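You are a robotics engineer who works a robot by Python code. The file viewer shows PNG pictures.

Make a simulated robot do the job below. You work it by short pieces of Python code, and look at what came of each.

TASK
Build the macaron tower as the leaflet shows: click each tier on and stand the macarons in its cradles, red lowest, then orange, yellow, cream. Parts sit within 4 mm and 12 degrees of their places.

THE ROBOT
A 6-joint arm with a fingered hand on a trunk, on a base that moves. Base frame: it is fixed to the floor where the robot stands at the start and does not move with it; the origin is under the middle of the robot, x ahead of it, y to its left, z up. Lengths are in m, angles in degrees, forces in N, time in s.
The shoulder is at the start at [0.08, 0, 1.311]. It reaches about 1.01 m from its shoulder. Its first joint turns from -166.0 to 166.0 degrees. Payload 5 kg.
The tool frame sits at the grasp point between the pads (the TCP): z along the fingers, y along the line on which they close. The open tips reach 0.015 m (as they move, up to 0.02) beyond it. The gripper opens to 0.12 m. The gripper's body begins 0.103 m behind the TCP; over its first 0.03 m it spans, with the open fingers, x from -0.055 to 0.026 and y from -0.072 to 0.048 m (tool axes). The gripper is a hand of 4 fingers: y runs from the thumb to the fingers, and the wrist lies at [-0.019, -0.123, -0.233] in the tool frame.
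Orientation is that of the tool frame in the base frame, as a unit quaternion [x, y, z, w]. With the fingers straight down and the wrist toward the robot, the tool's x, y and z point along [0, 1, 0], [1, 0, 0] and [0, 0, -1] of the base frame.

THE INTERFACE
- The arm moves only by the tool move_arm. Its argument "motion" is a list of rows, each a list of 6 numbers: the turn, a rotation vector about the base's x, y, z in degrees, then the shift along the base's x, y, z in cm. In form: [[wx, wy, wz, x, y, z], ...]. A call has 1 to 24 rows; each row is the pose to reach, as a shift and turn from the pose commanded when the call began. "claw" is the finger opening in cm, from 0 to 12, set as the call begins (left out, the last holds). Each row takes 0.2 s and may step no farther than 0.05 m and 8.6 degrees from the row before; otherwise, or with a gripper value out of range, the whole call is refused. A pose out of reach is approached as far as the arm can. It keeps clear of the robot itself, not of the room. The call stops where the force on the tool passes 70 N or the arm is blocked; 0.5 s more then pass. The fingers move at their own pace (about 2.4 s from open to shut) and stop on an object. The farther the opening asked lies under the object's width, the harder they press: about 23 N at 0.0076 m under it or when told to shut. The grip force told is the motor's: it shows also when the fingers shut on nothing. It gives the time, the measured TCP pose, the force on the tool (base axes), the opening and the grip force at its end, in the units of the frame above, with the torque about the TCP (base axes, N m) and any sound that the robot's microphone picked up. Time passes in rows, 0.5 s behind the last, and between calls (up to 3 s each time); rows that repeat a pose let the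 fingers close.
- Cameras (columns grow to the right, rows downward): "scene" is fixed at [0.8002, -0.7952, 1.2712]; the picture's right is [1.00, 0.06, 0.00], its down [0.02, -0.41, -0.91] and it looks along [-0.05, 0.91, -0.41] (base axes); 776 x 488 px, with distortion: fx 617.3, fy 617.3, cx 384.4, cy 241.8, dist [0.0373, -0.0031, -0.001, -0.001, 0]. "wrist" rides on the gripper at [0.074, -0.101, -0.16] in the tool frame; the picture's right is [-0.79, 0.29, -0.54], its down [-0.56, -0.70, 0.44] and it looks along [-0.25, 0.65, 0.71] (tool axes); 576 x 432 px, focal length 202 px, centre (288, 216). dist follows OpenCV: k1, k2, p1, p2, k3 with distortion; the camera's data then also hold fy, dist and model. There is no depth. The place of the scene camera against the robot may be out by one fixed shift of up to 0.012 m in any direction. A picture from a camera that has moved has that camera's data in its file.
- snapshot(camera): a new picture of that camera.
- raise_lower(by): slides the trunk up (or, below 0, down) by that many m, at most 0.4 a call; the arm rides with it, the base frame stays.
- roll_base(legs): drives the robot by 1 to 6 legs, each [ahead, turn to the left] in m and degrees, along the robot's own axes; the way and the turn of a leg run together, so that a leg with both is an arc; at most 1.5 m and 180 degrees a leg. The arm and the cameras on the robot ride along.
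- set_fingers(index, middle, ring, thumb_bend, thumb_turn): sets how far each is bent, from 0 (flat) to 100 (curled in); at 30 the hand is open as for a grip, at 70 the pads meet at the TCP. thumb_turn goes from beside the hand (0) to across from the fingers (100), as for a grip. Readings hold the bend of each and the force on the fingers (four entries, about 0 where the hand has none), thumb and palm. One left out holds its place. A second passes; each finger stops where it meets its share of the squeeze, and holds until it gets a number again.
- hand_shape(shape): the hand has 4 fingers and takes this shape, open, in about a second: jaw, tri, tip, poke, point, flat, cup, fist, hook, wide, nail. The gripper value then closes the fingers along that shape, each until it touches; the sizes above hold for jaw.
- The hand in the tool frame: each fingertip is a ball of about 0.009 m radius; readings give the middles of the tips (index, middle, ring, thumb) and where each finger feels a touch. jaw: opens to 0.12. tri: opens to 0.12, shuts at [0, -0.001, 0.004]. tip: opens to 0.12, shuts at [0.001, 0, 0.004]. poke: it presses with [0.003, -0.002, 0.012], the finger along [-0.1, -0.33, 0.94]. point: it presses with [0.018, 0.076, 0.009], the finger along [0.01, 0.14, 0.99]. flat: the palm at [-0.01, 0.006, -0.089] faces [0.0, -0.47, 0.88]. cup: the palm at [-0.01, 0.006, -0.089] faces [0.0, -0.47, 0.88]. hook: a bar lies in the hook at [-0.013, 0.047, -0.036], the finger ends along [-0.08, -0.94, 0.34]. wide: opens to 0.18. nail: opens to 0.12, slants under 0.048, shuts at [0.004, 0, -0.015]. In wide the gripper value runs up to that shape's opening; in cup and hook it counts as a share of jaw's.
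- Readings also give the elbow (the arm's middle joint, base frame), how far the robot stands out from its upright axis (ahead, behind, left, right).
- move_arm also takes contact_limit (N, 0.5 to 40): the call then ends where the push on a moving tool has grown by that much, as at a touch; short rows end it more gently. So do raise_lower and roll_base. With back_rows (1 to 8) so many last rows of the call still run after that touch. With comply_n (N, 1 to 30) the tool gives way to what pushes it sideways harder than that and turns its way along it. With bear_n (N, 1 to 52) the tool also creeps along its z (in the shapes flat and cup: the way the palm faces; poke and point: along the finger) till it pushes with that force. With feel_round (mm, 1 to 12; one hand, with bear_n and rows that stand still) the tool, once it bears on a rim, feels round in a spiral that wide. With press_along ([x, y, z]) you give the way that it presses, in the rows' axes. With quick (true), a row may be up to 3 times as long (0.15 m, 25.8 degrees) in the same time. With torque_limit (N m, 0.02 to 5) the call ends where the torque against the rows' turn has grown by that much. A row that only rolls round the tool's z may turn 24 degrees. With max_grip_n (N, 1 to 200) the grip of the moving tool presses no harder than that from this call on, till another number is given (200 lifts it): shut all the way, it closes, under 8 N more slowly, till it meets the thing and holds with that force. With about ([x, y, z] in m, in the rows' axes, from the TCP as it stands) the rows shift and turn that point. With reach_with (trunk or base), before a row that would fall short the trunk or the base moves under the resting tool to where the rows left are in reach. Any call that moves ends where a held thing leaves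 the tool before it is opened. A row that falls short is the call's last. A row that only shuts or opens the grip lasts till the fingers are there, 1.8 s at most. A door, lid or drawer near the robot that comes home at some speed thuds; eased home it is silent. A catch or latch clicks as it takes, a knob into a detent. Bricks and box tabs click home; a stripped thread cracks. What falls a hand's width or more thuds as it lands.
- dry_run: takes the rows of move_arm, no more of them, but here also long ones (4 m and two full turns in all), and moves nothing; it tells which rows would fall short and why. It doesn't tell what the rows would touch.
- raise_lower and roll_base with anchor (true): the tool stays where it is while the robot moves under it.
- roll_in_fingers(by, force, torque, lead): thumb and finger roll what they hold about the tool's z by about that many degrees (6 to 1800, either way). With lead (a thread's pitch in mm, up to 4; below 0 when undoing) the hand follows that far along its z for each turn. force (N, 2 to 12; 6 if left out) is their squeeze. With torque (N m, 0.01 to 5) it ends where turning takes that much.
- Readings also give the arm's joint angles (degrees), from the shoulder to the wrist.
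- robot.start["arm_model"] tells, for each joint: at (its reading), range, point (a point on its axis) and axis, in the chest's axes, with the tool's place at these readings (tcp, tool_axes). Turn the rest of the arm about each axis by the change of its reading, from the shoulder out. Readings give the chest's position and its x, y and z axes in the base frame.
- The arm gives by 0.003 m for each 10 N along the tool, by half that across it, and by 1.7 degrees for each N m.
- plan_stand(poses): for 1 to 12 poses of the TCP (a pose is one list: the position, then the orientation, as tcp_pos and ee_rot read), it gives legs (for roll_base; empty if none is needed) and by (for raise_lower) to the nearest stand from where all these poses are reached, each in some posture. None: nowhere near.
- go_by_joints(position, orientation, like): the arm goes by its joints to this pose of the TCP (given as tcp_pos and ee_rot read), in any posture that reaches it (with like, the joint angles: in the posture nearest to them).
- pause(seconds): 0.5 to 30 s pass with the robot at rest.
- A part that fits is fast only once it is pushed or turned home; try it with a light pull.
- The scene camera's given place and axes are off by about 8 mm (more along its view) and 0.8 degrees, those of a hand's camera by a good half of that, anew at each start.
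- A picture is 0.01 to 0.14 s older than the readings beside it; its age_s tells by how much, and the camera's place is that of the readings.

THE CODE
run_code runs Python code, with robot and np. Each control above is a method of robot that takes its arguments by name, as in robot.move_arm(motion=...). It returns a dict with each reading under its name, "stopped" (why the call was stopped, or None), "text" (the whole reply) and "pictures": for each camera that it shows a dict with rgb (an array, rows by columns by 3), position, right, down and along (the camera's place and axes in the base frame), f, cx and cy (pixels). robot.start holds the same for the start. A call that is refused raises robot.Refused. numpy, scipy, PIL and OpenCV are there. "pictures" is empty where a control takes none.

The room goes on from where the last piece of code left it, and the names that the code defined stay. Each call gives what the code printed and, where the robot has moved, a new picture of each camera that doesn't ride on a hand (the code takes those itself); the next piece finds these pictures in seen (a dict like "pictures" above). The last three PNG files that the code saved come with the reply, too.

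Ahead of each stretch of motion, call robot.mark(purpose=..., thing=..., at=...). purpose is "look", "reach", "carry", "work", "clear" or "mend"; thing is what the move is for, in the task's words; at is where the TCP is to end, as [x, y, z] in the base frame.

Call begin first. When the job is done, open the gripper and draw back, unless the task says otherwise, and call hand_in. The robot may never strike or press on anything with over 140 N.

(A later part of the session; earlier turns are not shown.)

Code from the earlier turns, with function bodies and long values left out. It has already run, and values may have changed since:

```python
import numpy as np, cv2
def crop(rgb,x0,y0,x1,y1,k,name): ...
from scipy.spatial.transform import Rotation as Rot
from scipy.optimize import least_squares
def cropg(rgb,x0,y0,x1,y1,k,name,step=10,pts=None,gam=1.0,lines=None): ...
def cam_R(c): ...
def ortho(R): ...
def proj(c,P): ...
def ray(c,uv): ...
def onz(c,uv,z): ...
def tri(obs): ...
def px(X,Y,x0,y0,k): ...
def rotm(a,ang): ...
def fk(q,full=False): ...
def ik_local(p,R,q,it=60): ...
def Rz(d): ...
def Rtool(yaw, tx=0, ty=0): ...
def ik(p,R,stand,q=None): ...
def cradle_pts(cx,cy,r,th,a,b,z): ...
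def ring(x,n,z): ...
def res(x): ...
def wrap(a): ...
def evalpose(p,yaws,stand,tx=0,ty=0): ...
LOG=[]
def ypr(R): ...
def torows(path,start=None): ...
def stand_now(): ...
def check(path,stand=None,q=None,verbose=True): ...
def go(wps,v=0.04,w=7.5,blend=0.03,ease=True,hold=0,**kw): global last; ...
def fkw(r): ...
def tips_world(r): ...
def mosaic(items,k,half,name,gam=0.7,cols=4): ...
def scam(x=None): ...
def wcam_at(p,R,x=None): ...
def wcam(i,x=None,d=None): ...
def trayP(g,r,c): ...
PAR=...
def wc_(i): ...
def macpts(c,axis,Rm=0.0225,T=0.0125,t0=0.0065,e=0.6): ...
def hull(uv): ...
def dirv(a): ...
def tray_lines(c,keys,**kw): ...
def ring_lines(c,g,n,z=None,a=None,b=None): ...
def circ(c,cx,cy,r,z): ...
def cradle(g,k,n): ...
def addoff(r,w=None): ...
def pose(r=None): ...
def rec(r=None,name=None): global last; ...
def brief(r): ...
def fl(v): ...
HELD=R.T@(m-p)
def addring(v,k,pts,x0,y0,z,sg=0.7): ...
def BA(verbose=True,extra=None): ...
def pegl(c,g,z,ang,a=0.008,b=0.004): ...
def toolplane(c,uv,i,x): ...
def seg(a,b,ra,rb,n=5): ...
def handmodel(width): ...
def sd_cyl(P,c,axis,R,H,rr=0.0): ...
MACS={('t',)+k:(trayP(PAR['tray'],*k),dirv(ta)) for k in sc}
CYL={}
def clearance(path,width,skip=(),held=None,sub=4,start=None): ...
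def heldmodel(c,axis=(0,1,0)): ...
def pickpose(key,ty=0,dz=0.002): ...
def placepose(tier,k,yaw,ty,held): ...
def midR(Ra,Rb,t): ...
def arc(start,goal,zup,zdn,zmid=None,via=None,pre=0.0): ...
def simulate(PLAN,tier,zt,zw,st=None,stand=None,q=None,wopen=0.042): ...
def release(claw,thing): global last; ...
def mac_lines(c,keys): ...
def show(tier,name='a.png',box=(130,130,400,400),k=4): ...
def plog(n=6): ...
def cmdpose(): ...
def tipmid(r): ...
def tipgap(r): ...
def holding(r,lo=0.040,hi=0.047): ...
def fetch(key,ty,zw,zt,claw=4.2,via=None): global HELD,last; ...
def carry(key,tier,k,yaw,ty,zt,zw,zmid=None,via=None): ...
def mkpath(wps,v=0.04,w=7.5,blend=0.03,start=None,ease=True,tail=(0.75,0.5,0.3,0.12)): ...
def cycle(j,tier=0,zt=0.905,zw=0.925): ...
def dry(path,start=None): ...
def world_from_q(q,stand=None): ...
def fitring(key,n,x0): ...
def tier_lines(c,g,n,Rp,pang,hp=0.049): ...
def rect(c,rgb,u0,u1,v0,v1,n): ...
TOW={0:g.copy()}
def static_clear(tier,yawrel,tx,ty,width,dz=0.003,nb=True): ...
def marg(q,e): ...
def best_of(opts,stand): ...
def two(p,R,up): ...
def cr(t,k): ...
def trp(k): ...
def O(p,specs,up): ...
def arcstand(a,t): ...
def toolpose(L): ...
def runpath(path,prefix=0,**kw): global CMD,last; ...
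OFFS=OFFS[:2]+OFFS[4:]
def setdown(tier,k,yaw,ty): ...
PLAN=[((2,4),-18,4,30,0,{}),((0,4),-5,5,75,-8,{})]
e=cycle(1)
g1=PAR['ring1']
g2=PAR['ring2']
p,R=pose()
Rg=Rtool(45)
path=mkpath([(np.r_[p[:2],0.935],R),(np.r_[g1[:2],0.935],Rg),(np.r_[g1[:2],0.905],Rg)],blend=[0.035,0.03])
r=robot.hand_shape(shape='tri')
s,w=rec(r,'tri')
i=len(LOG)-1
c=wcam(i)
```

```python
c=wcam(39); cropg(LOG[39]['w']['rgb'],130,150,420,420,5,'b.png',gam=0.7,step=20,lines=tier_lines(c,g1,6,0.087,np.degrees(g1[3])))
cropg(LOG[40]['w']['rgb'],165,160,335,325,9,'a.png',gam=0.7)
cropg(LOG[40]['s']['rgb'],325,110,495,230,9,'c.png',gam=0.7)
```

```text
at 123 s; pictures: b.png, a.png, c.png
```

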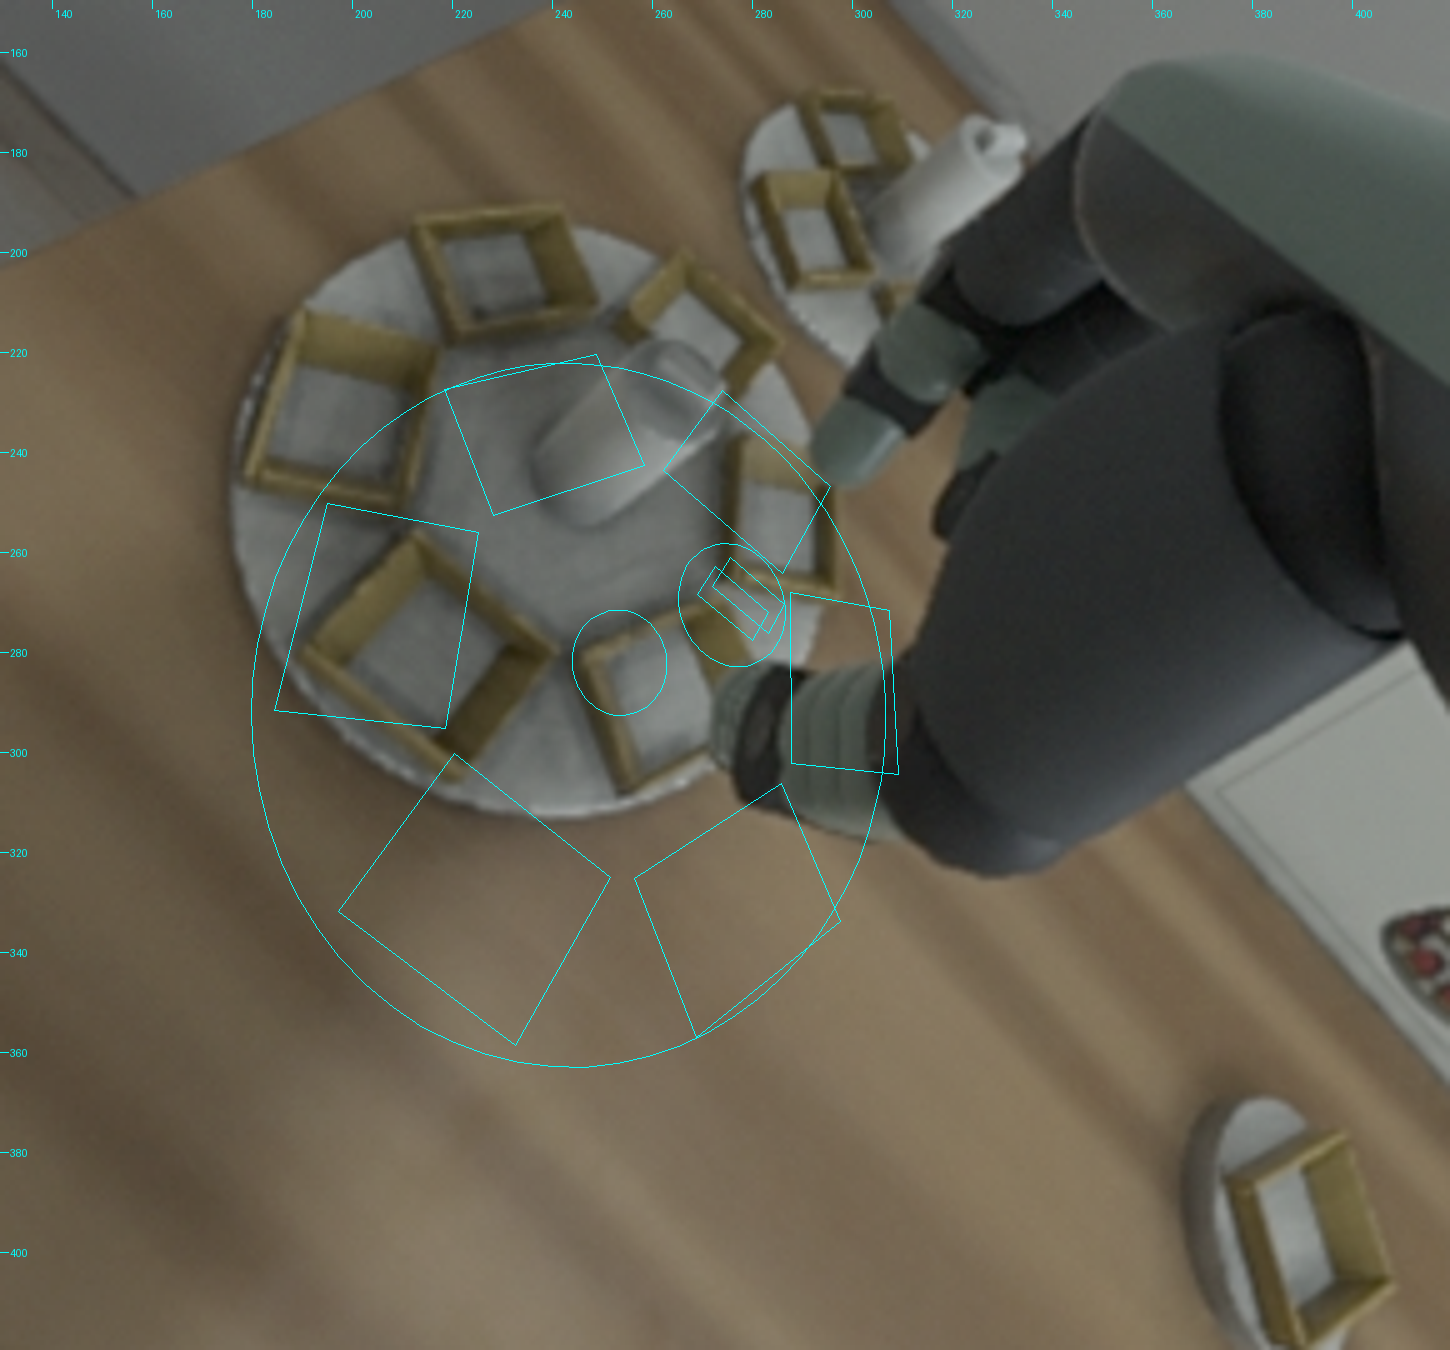

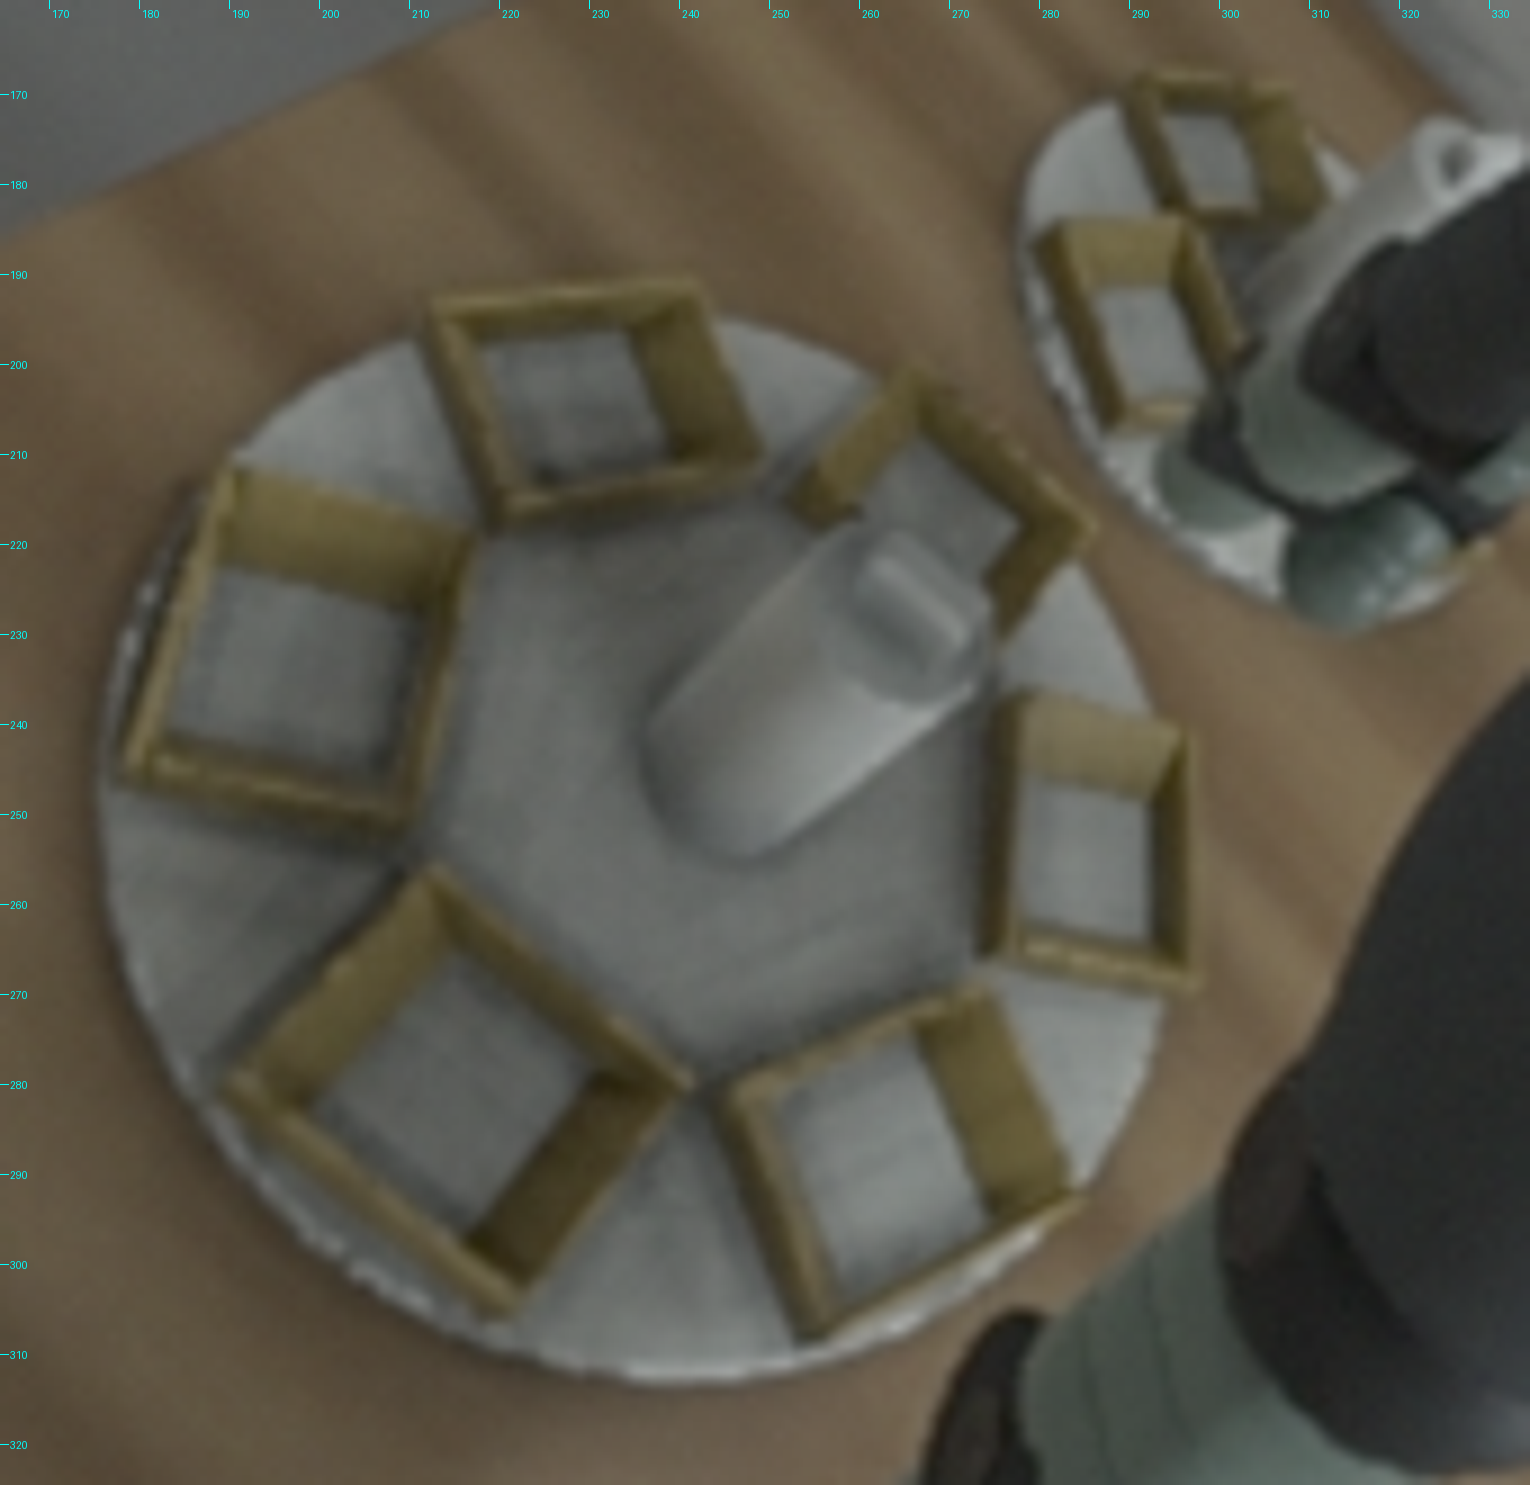

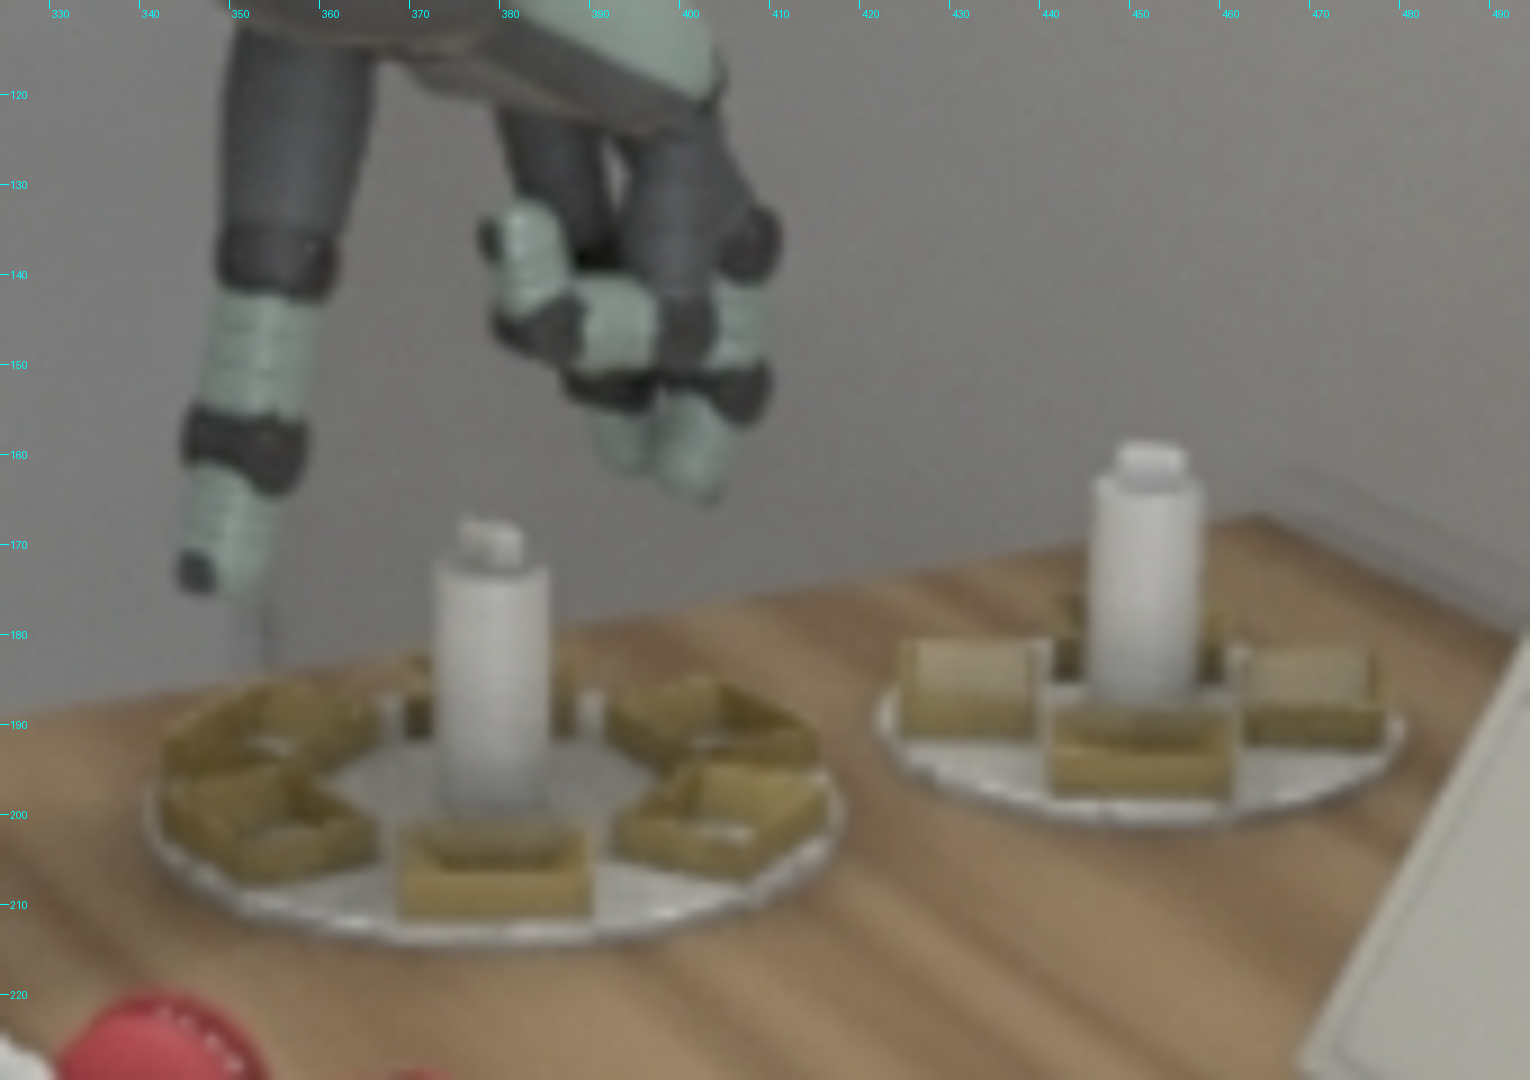

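```python
def fit_pose(obs,n,r,x0,free_tilt=False,zprior=None,verbose=True):
    """obs: list of (cam, [uv...]); x = cx,cy,z(top of cradles),yaw,(rx,ry)"""
    L=ring([0,0,r,0,0.0229,0.0176],n,0.0)
    def Rm(x): return Rot.from_rotvec([x[4],x[5],0]).as_matrix()@Rz(np.degrees(x[3]))
    def f(x):
        P=L@Rm(x).T+x[:3]; out=[]
        for c,U in obs:
            d=proj(c,P)[None]-np.array(U)[:,None]; j=np.linalg.norm(d,axis=2).argmin(1); out.append(d[np.arange(len(U)),j].ravel()/0.6)
        out.append(x[4:6]/(0.1 if free_tilt else 1e-4))
        if zprior: out.append([(x[2]-zprior[0])/zprior[1]])
        return np.concatenate(out)
    b=least_squares(f,np.r_[x0,0,0][:6],loss='soft_l1',f_scale=2,x_scale=0.01)
    sd=np.sqrt(np.diag(np.linalg.inv(b.jac.T@b.jac)))
    if verbose: print('fit',b.x[:3],'yaw %.2f'%np.degrees(b.x[3]),'tilt',np.degrees(b.x[4:]),'sd',sd[:3]*1e3,np.degrees(sd[3:]),'rms %.2f'%np.std(b.fun))
    return b.x,Rm(b.x)
def P_(pts,x0,y0,k): return [px(*q,x0,y0,k) for q in pts]
uw=P_([(425,297),(697,277),(765,455),(503,515),(228,455),(482,530),(415,810),(122,775),(430,862),(700,1082),(505,1318),(218,1078),(722,1088),(988,980),(1082,1205),(825,1335),(1018,688),(1198,728),(1200,992),(1003,952),(912,362),(1100,525)],165,160,9)
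us=P_([(397,823),(592,823),(594,872),(397,872),(160,790),(280,762),(378,815),(245,842),(613,815),(703,760),(828,778),(750,840),(280,678),(710,672),(818,728),(163,738)],325,110,9)
x,_=fit_pose([(wcam(40),uw),(scam(),us)],6,0.0634,[0.715,0.51,0.818,np.radians(35)])
fit_pose([(wcam(40),uw)],6,0.0634,[0.715,0.51,0.818,np.radians(35)])
print('old',g1)
T2=np.array([x[0],x[1],0.0634,x[3],0.0229,0.0176,x[2]])
c=wcam(40)
cropg(LOG[40]['w']['rgb'],165,160,335,325,9,'a.png',gam=0.7,lines=tier_lines(c,T2,6,0.087,np.degrees(T2[3]))+tier_lines(c,g2,4,0.068,np.degrees(g2[3])))
c=scam()
cropg(LOG[40]['s']['rgb'],240,140,640,488,4,'b.png',gam=0.7,step=20,lines=mac_lines(c,MACS)+ring_lines(c,T2,6)+ring_lines(c,g2,4)+ring_lines(c,PAR['ring3'],1)+ring_lines(c,TOW[0],8))
```

```text
fit [0.7167 0.501  0.8182] yaw 34.10 tilt [-0.     -0.0001] sd [0.2011 0.215  0.3282] [0.1555 0.0057 0.0057] rms 0.95
fit [0.7164 0.5009 0.8188] yaw 34.07 tilt [-0.     -0.0001] sd [0.3459 0.2453 0.7113] [0.1658 0.0057 0.0057] rms 1.01
old [0.7131 0.4498 0.0634 0.6118 0.023  0.0177 0.8183]
at 123 s; pictures: a.png, b.png
```

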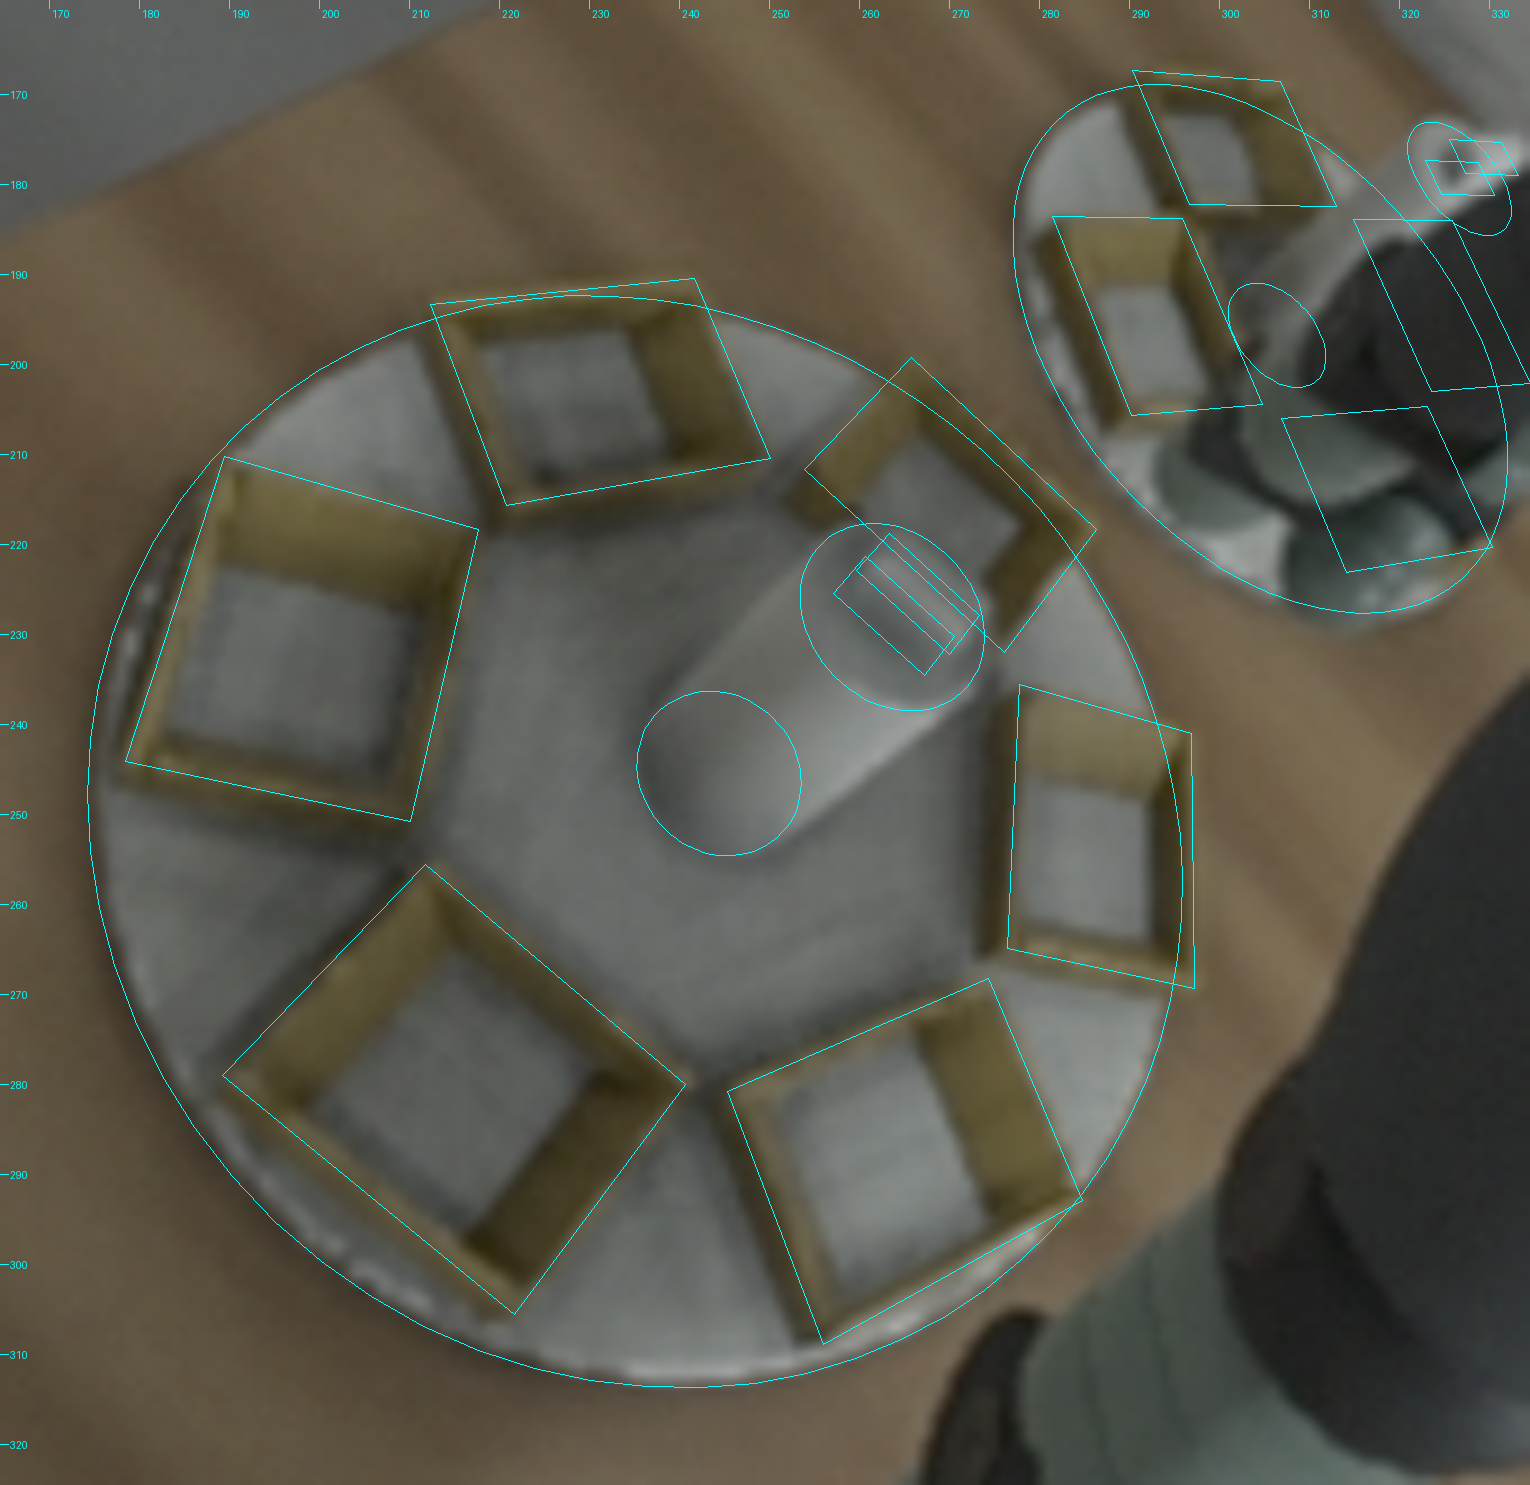

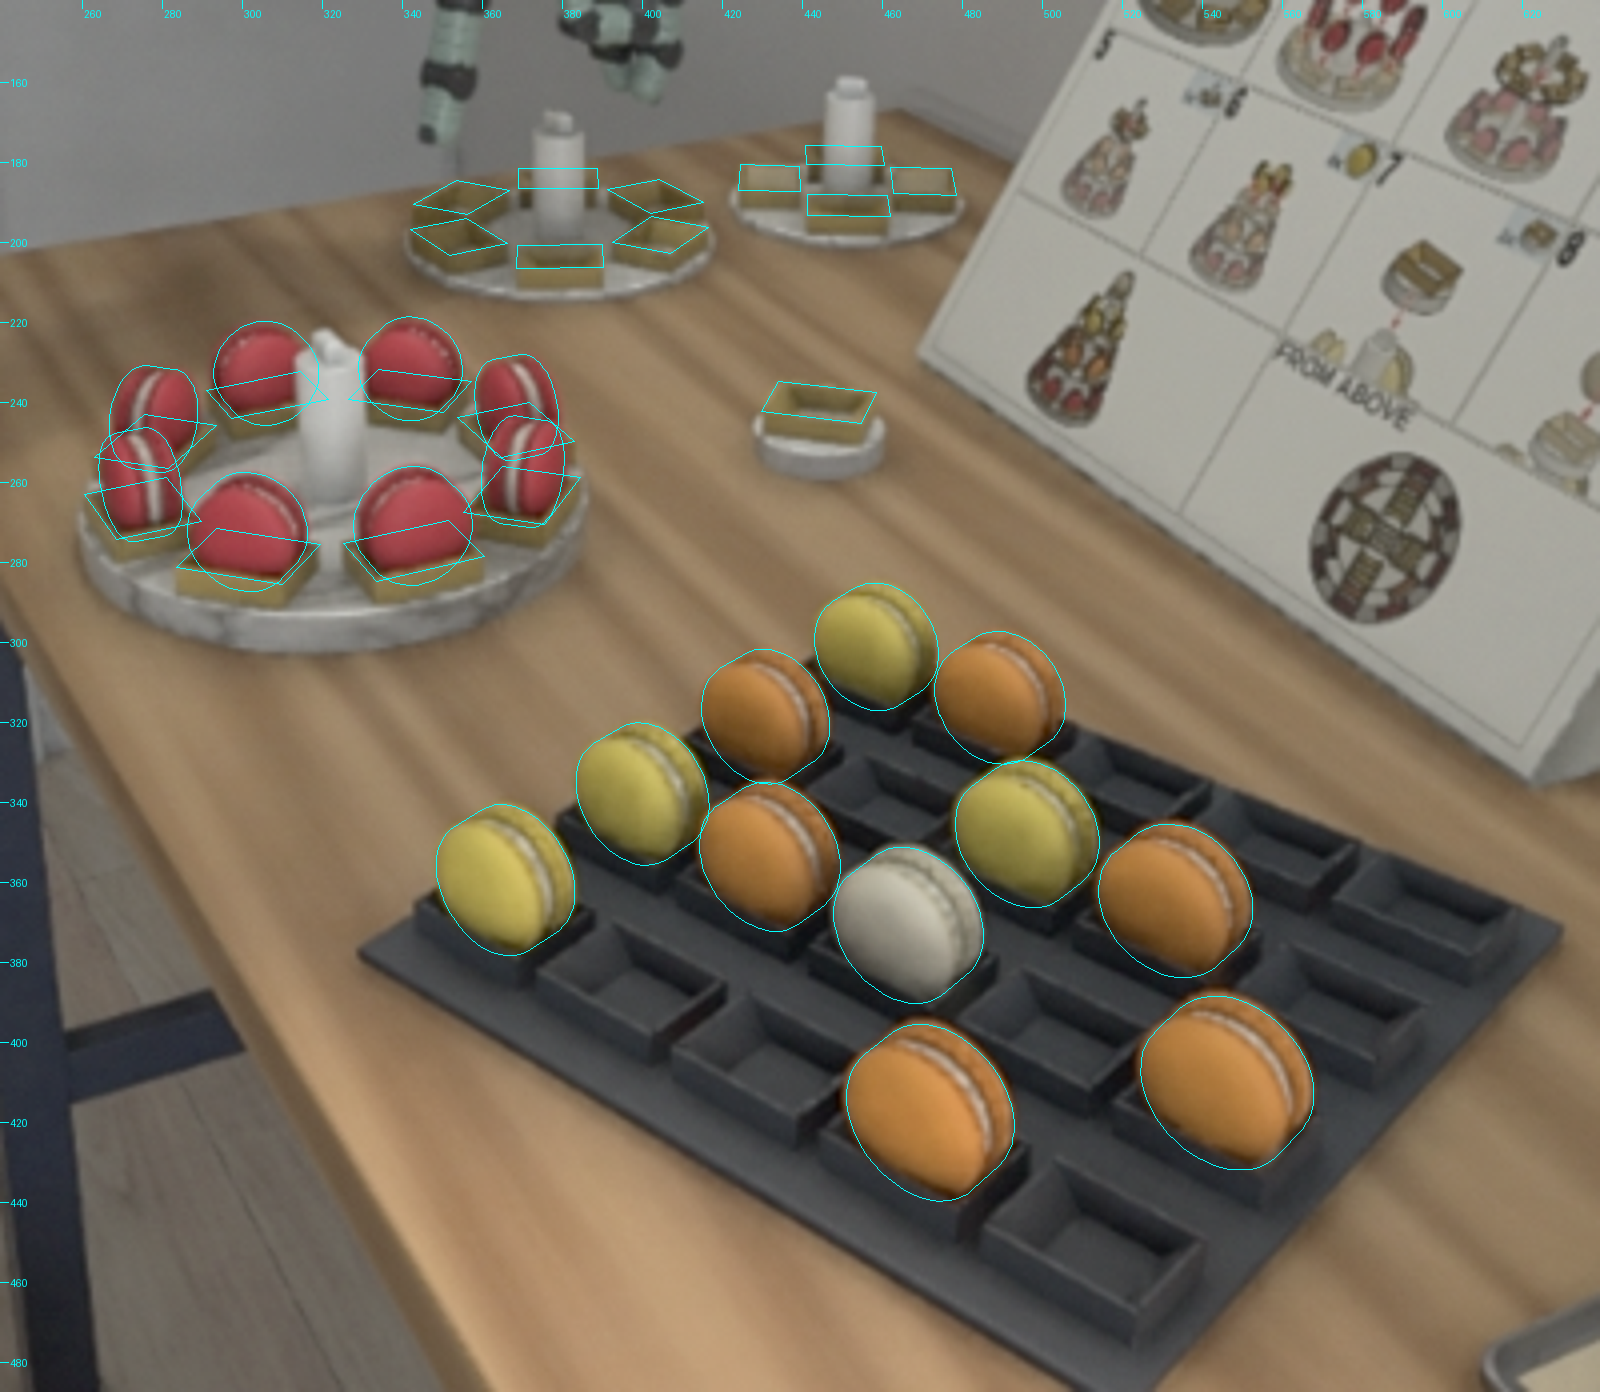

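```python
CYL['T2']=(T2[0],T2[1],0.8,T2[6],0.087);CYL['T2p']=(T2[0],T2[1],0.8,0.8755,0.0137)
Rg=Rtool(45); gp=np.r_[T2[:2],0.839]
robot.mark(purpose='reach',thing='second tier',at=fl(gp))
path=mkpath([(np.r_[T2[:2],0.90],Rg),(gp,Rg)],v=0.025,blend=0.025); check(path)
r=runpath(path,claw=5.0); s,w=rec(r,'at T2'); print(r['fingertips'])
c=wcam(len(LOG)-1)
cropg(w['rgb'],170,150,400,400,6,'a.png',gam=0.7,lines=tier_lines(c,T2,6,0.087,np.degrees(T2[3])),pts=proj(c,tips_world(r)))
```

```text
rows 8 margin 45.9 elbow z 1.089 err 0.0001 max dq 5.5 q [-118.   34.   55.   -7.  -53.   11.]
t=125.0 stop None p [0.7172 0.5003 0.8394] ypr [45.1  0.1  0.1] F [-0.4, -0.3, 0.5] w 0.0498 ff [0.0, 0.0, 0.1, 0.0, 0.0, 0.1] cz 1.4311
[[0.0108, 0.0341, 0.0055], [-0.0116, 0.0335, 0.0057], [-0.0326, -0.007, -0.0648], [-0.0002, -0.0352, 0.004]]
at 125 s; pictures: scene, a.png
```

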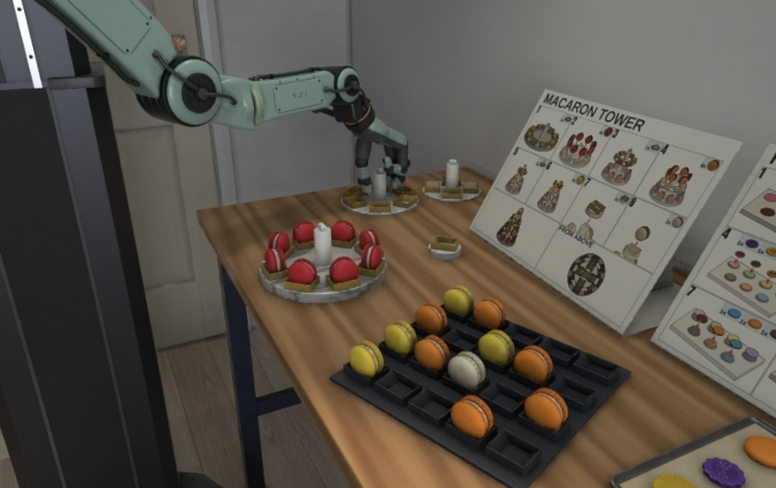

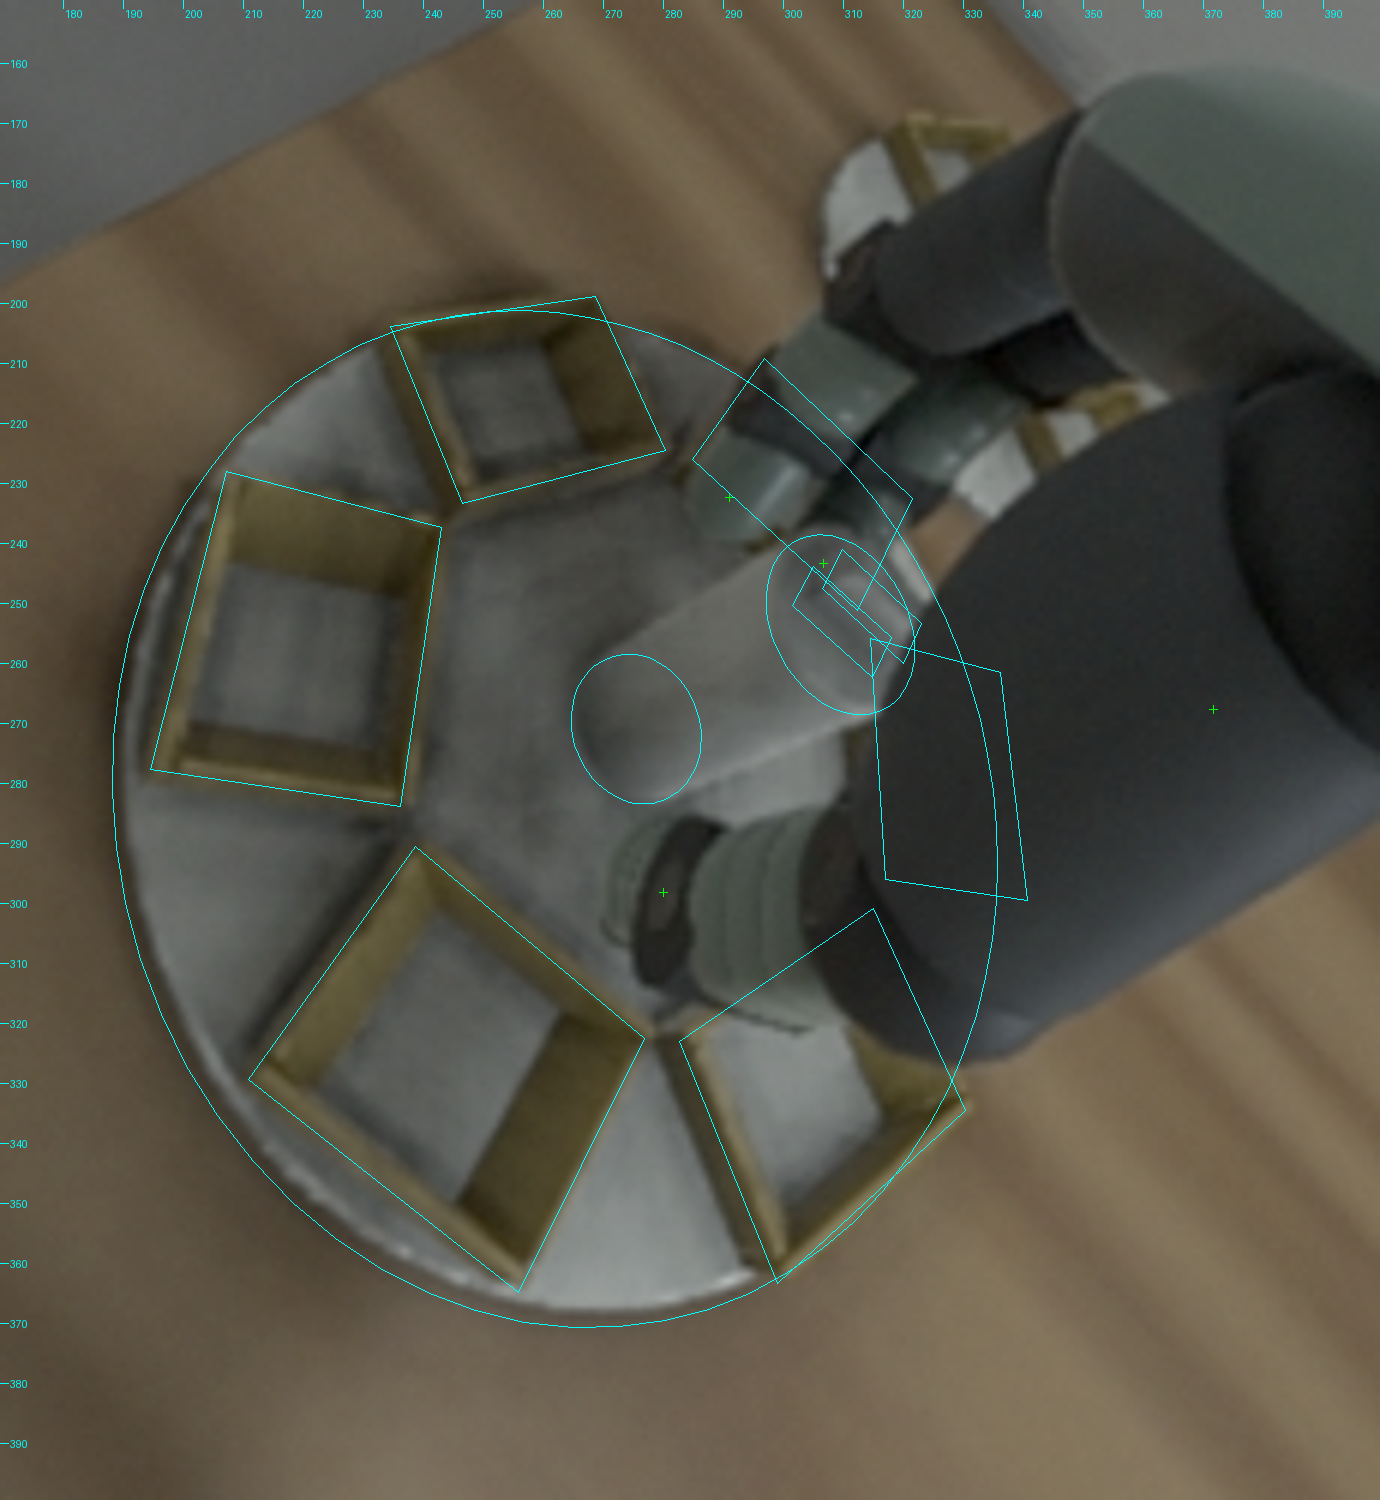

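```python
r=robot.move_arm(motion=[[0.]*6]*2,claw=0,max_grip_n=18); last=r; brief(r); print(r['fingertips']); s,w=rec(r,'grip T2')
c=wcam(len(LOG)-1)
cropg(w['rgb'],180,190,350,380,8,'a.png',gam=0.6,lines=tier_lines(c,T2,6,0.087,np.degrees(T2[3])),pts=proj(c,tips_world(r)))
```

```text
t=126.9 stop None p [0.7167 0.4997 0.838 ] ypr [45.   0.2  0.1] F [0.13, 0.08, 0.03] w 0.0215 ff [5.9, 4.7, 0.0, 0.0, 11.2, 0.0] cz 1.431
   > touch: [[0.0093, 0.0118, 0.0044], [-0.0062, 0.0122, 0.0042], -, [-0.0005, -0.0135, 0.0027]]
[[0.0123, 0.0172, 0.0036], [-0.0108, 0.0169, 0.0039], [-0.0323, -0.0086, -0.07], [0.0, -0.0209, 0.0031]]
at 127 s; pictures: scene, a.png
```

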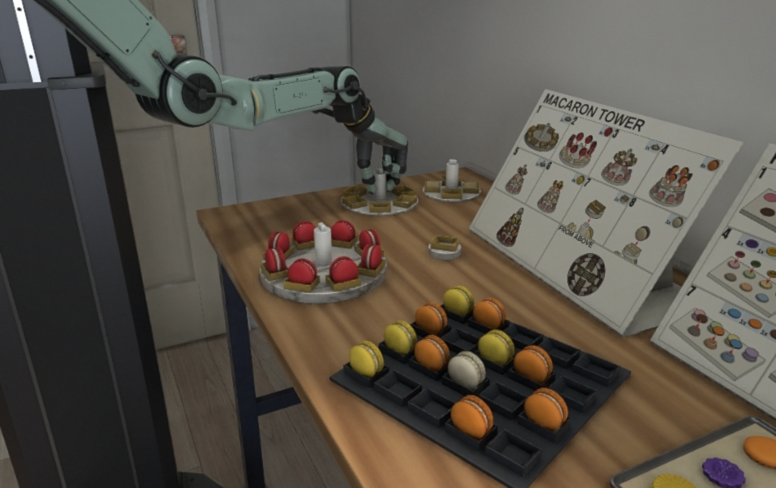

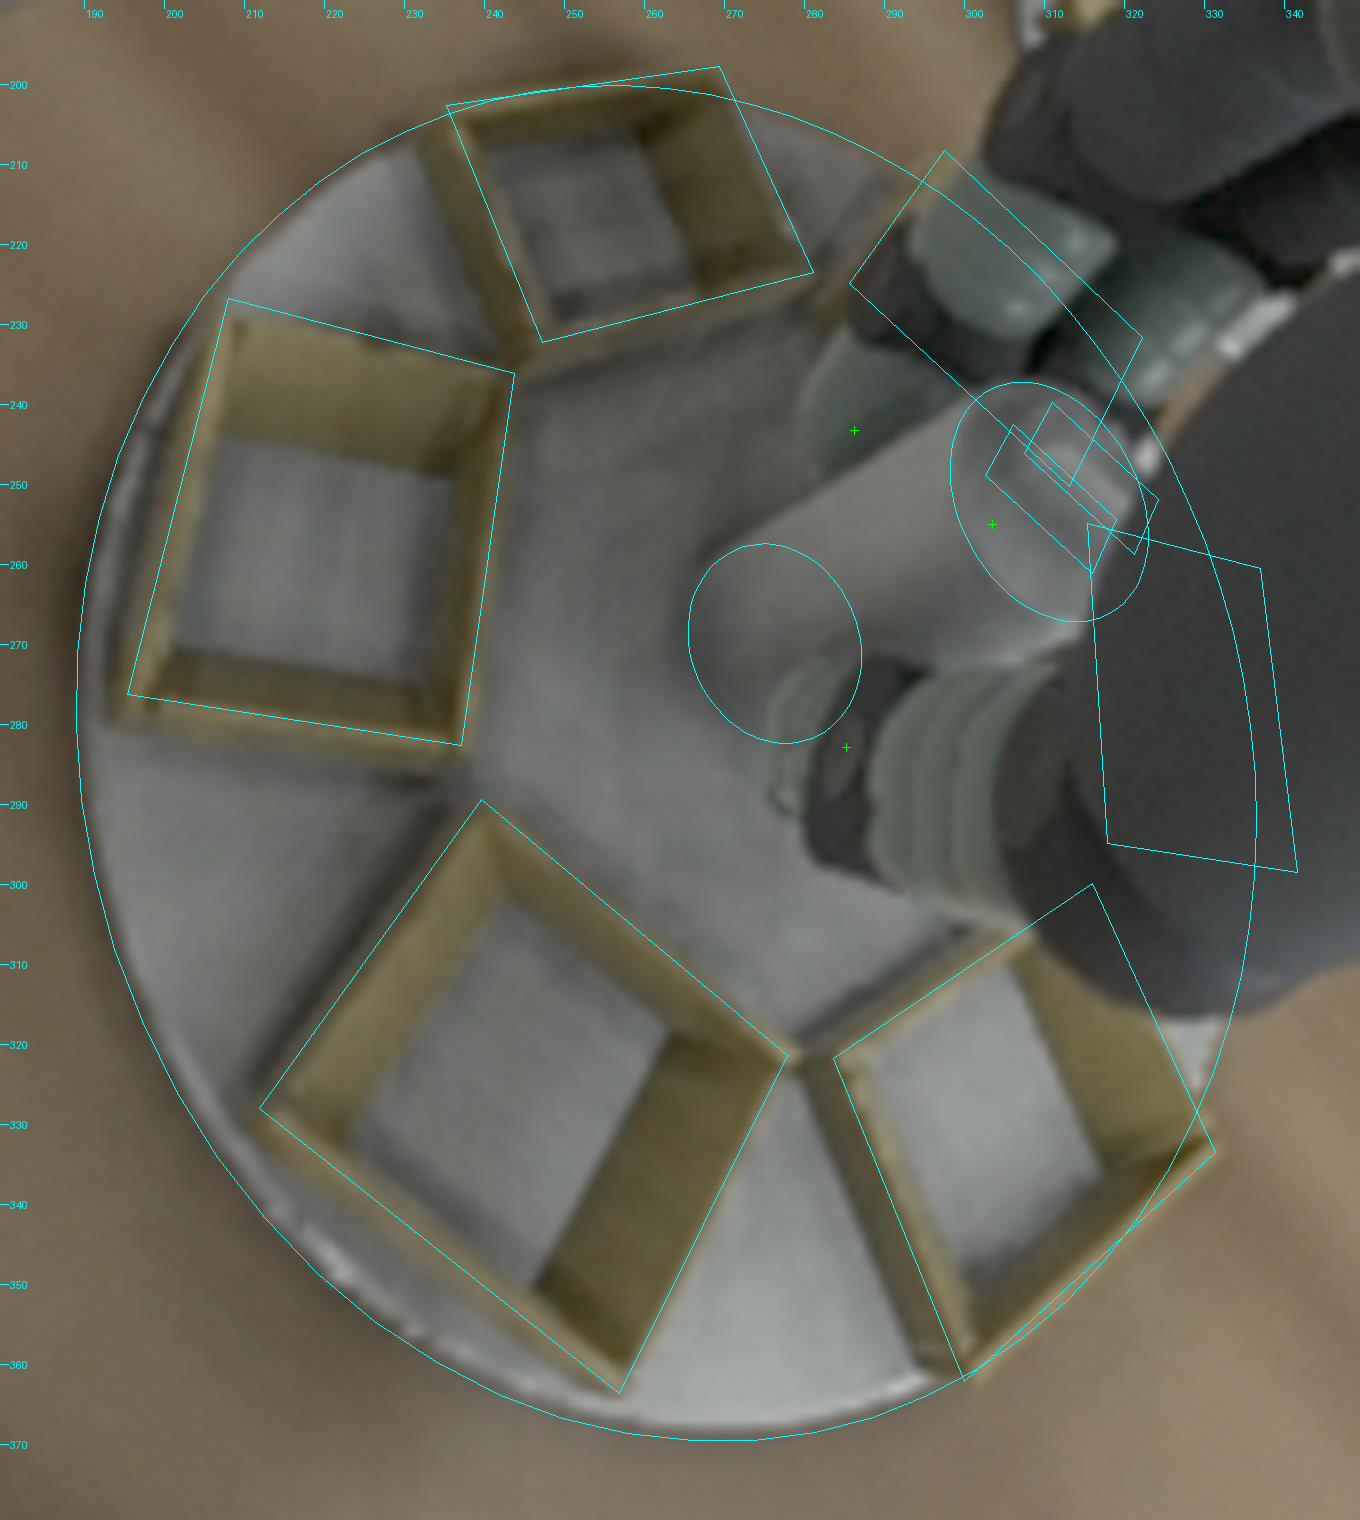

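```python
p,R=pose(); g0=PAR['ring0']
TB=R.T@(np.r_[T2[:2],T2[6]-0.016]-p); print('tier bottom in tool',TB)
Rg=Rtool(45-(34.1-np.degrees(g0[3]))); seat=np.r_[g0[:2],0.880]-Rg@TB
robot.mark(purpose='carry',thing='second tier',at=fl(seat))
path=mkpath([(np.r_[p[:2],0.95],R),(np.r_[seat[:2],0.955],Rg),(seat+[0,0,0.014],Rg)],v=0.035,blend=[0.05,0.02]); check(path)
r=runpath(path); s,w=rec(r,'T2 hover'); print(r['fingertips']); plog(1)
p,R=pose(); b=p+R@TB; Tn=np.array([b[0],b[1],0.0634,np.radians(ypr(R)[0]-45+34.1),0.0229,0.0176,b[2]+0.016]); print(Tn)
c=wcam(len(LOG)-1)
cropg(w['rgb'],150,180,360,400,7,'a.png',gam=0.6)
cropg(s['rgb'],250,160,400,310,10,'b.png',gam=0.7)
cropg(w['rgb'],150,180,360,400,7,'c.png',gam=0.6,lines=tier_lines(c,Tn,6,0.087,np.degrees(Tn[3]))+ring_lines(c,g0,8))
```

```text
tier bottom in tool [0.0009 0.001  0.0359]
rows 17 margin 17.9 elbow z 1.022 err 0.0000 max dq 8.2 q [-91.  -7. 127.   8. -85. -12.]
t=130.8 stop None p [0.6432 0.1482 0.9299] ypr [40.7 -0.1 -0.2] F [-0.2, -0.7, -3.2] w 0.0198 ff [9.9, 7.5, 0.0, 0.0, 16.1, 0.0] cz 1.4311
   > touch: [[0.0086, 0.012, 0.0049], [-0.0071, 0.0114, 0.0043], -, [-0.0004, -0.0137, 0.0029]]
[[0.011, 0.0178, 0.0051], [-0.0118, 0.0171, 0.0046], [-0.0328, -0.0055, -0.0772], [-0.0004, -0.0201, 0.0031]]
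43 T2 hover   est [0.6433 0.1482 0.9299] fk [0.6424 0.148  0.9307] | cam-fk [ 2.4  1.  -1.3] tcp-fk [ 0.7  0.1 -1.3] [40.85 -0.12 -0.1 ] [40.7  -0.1  -0.14] [-91.1, -6.7, 0.0, 127.6, 8.1, -84.6, -11.8]
[0.6436 0.1495 0.0634 0.5202 0.0229 0.0176 0.91  ]
at 131 s; pictures: scene, a.png, b.png, c.png
```

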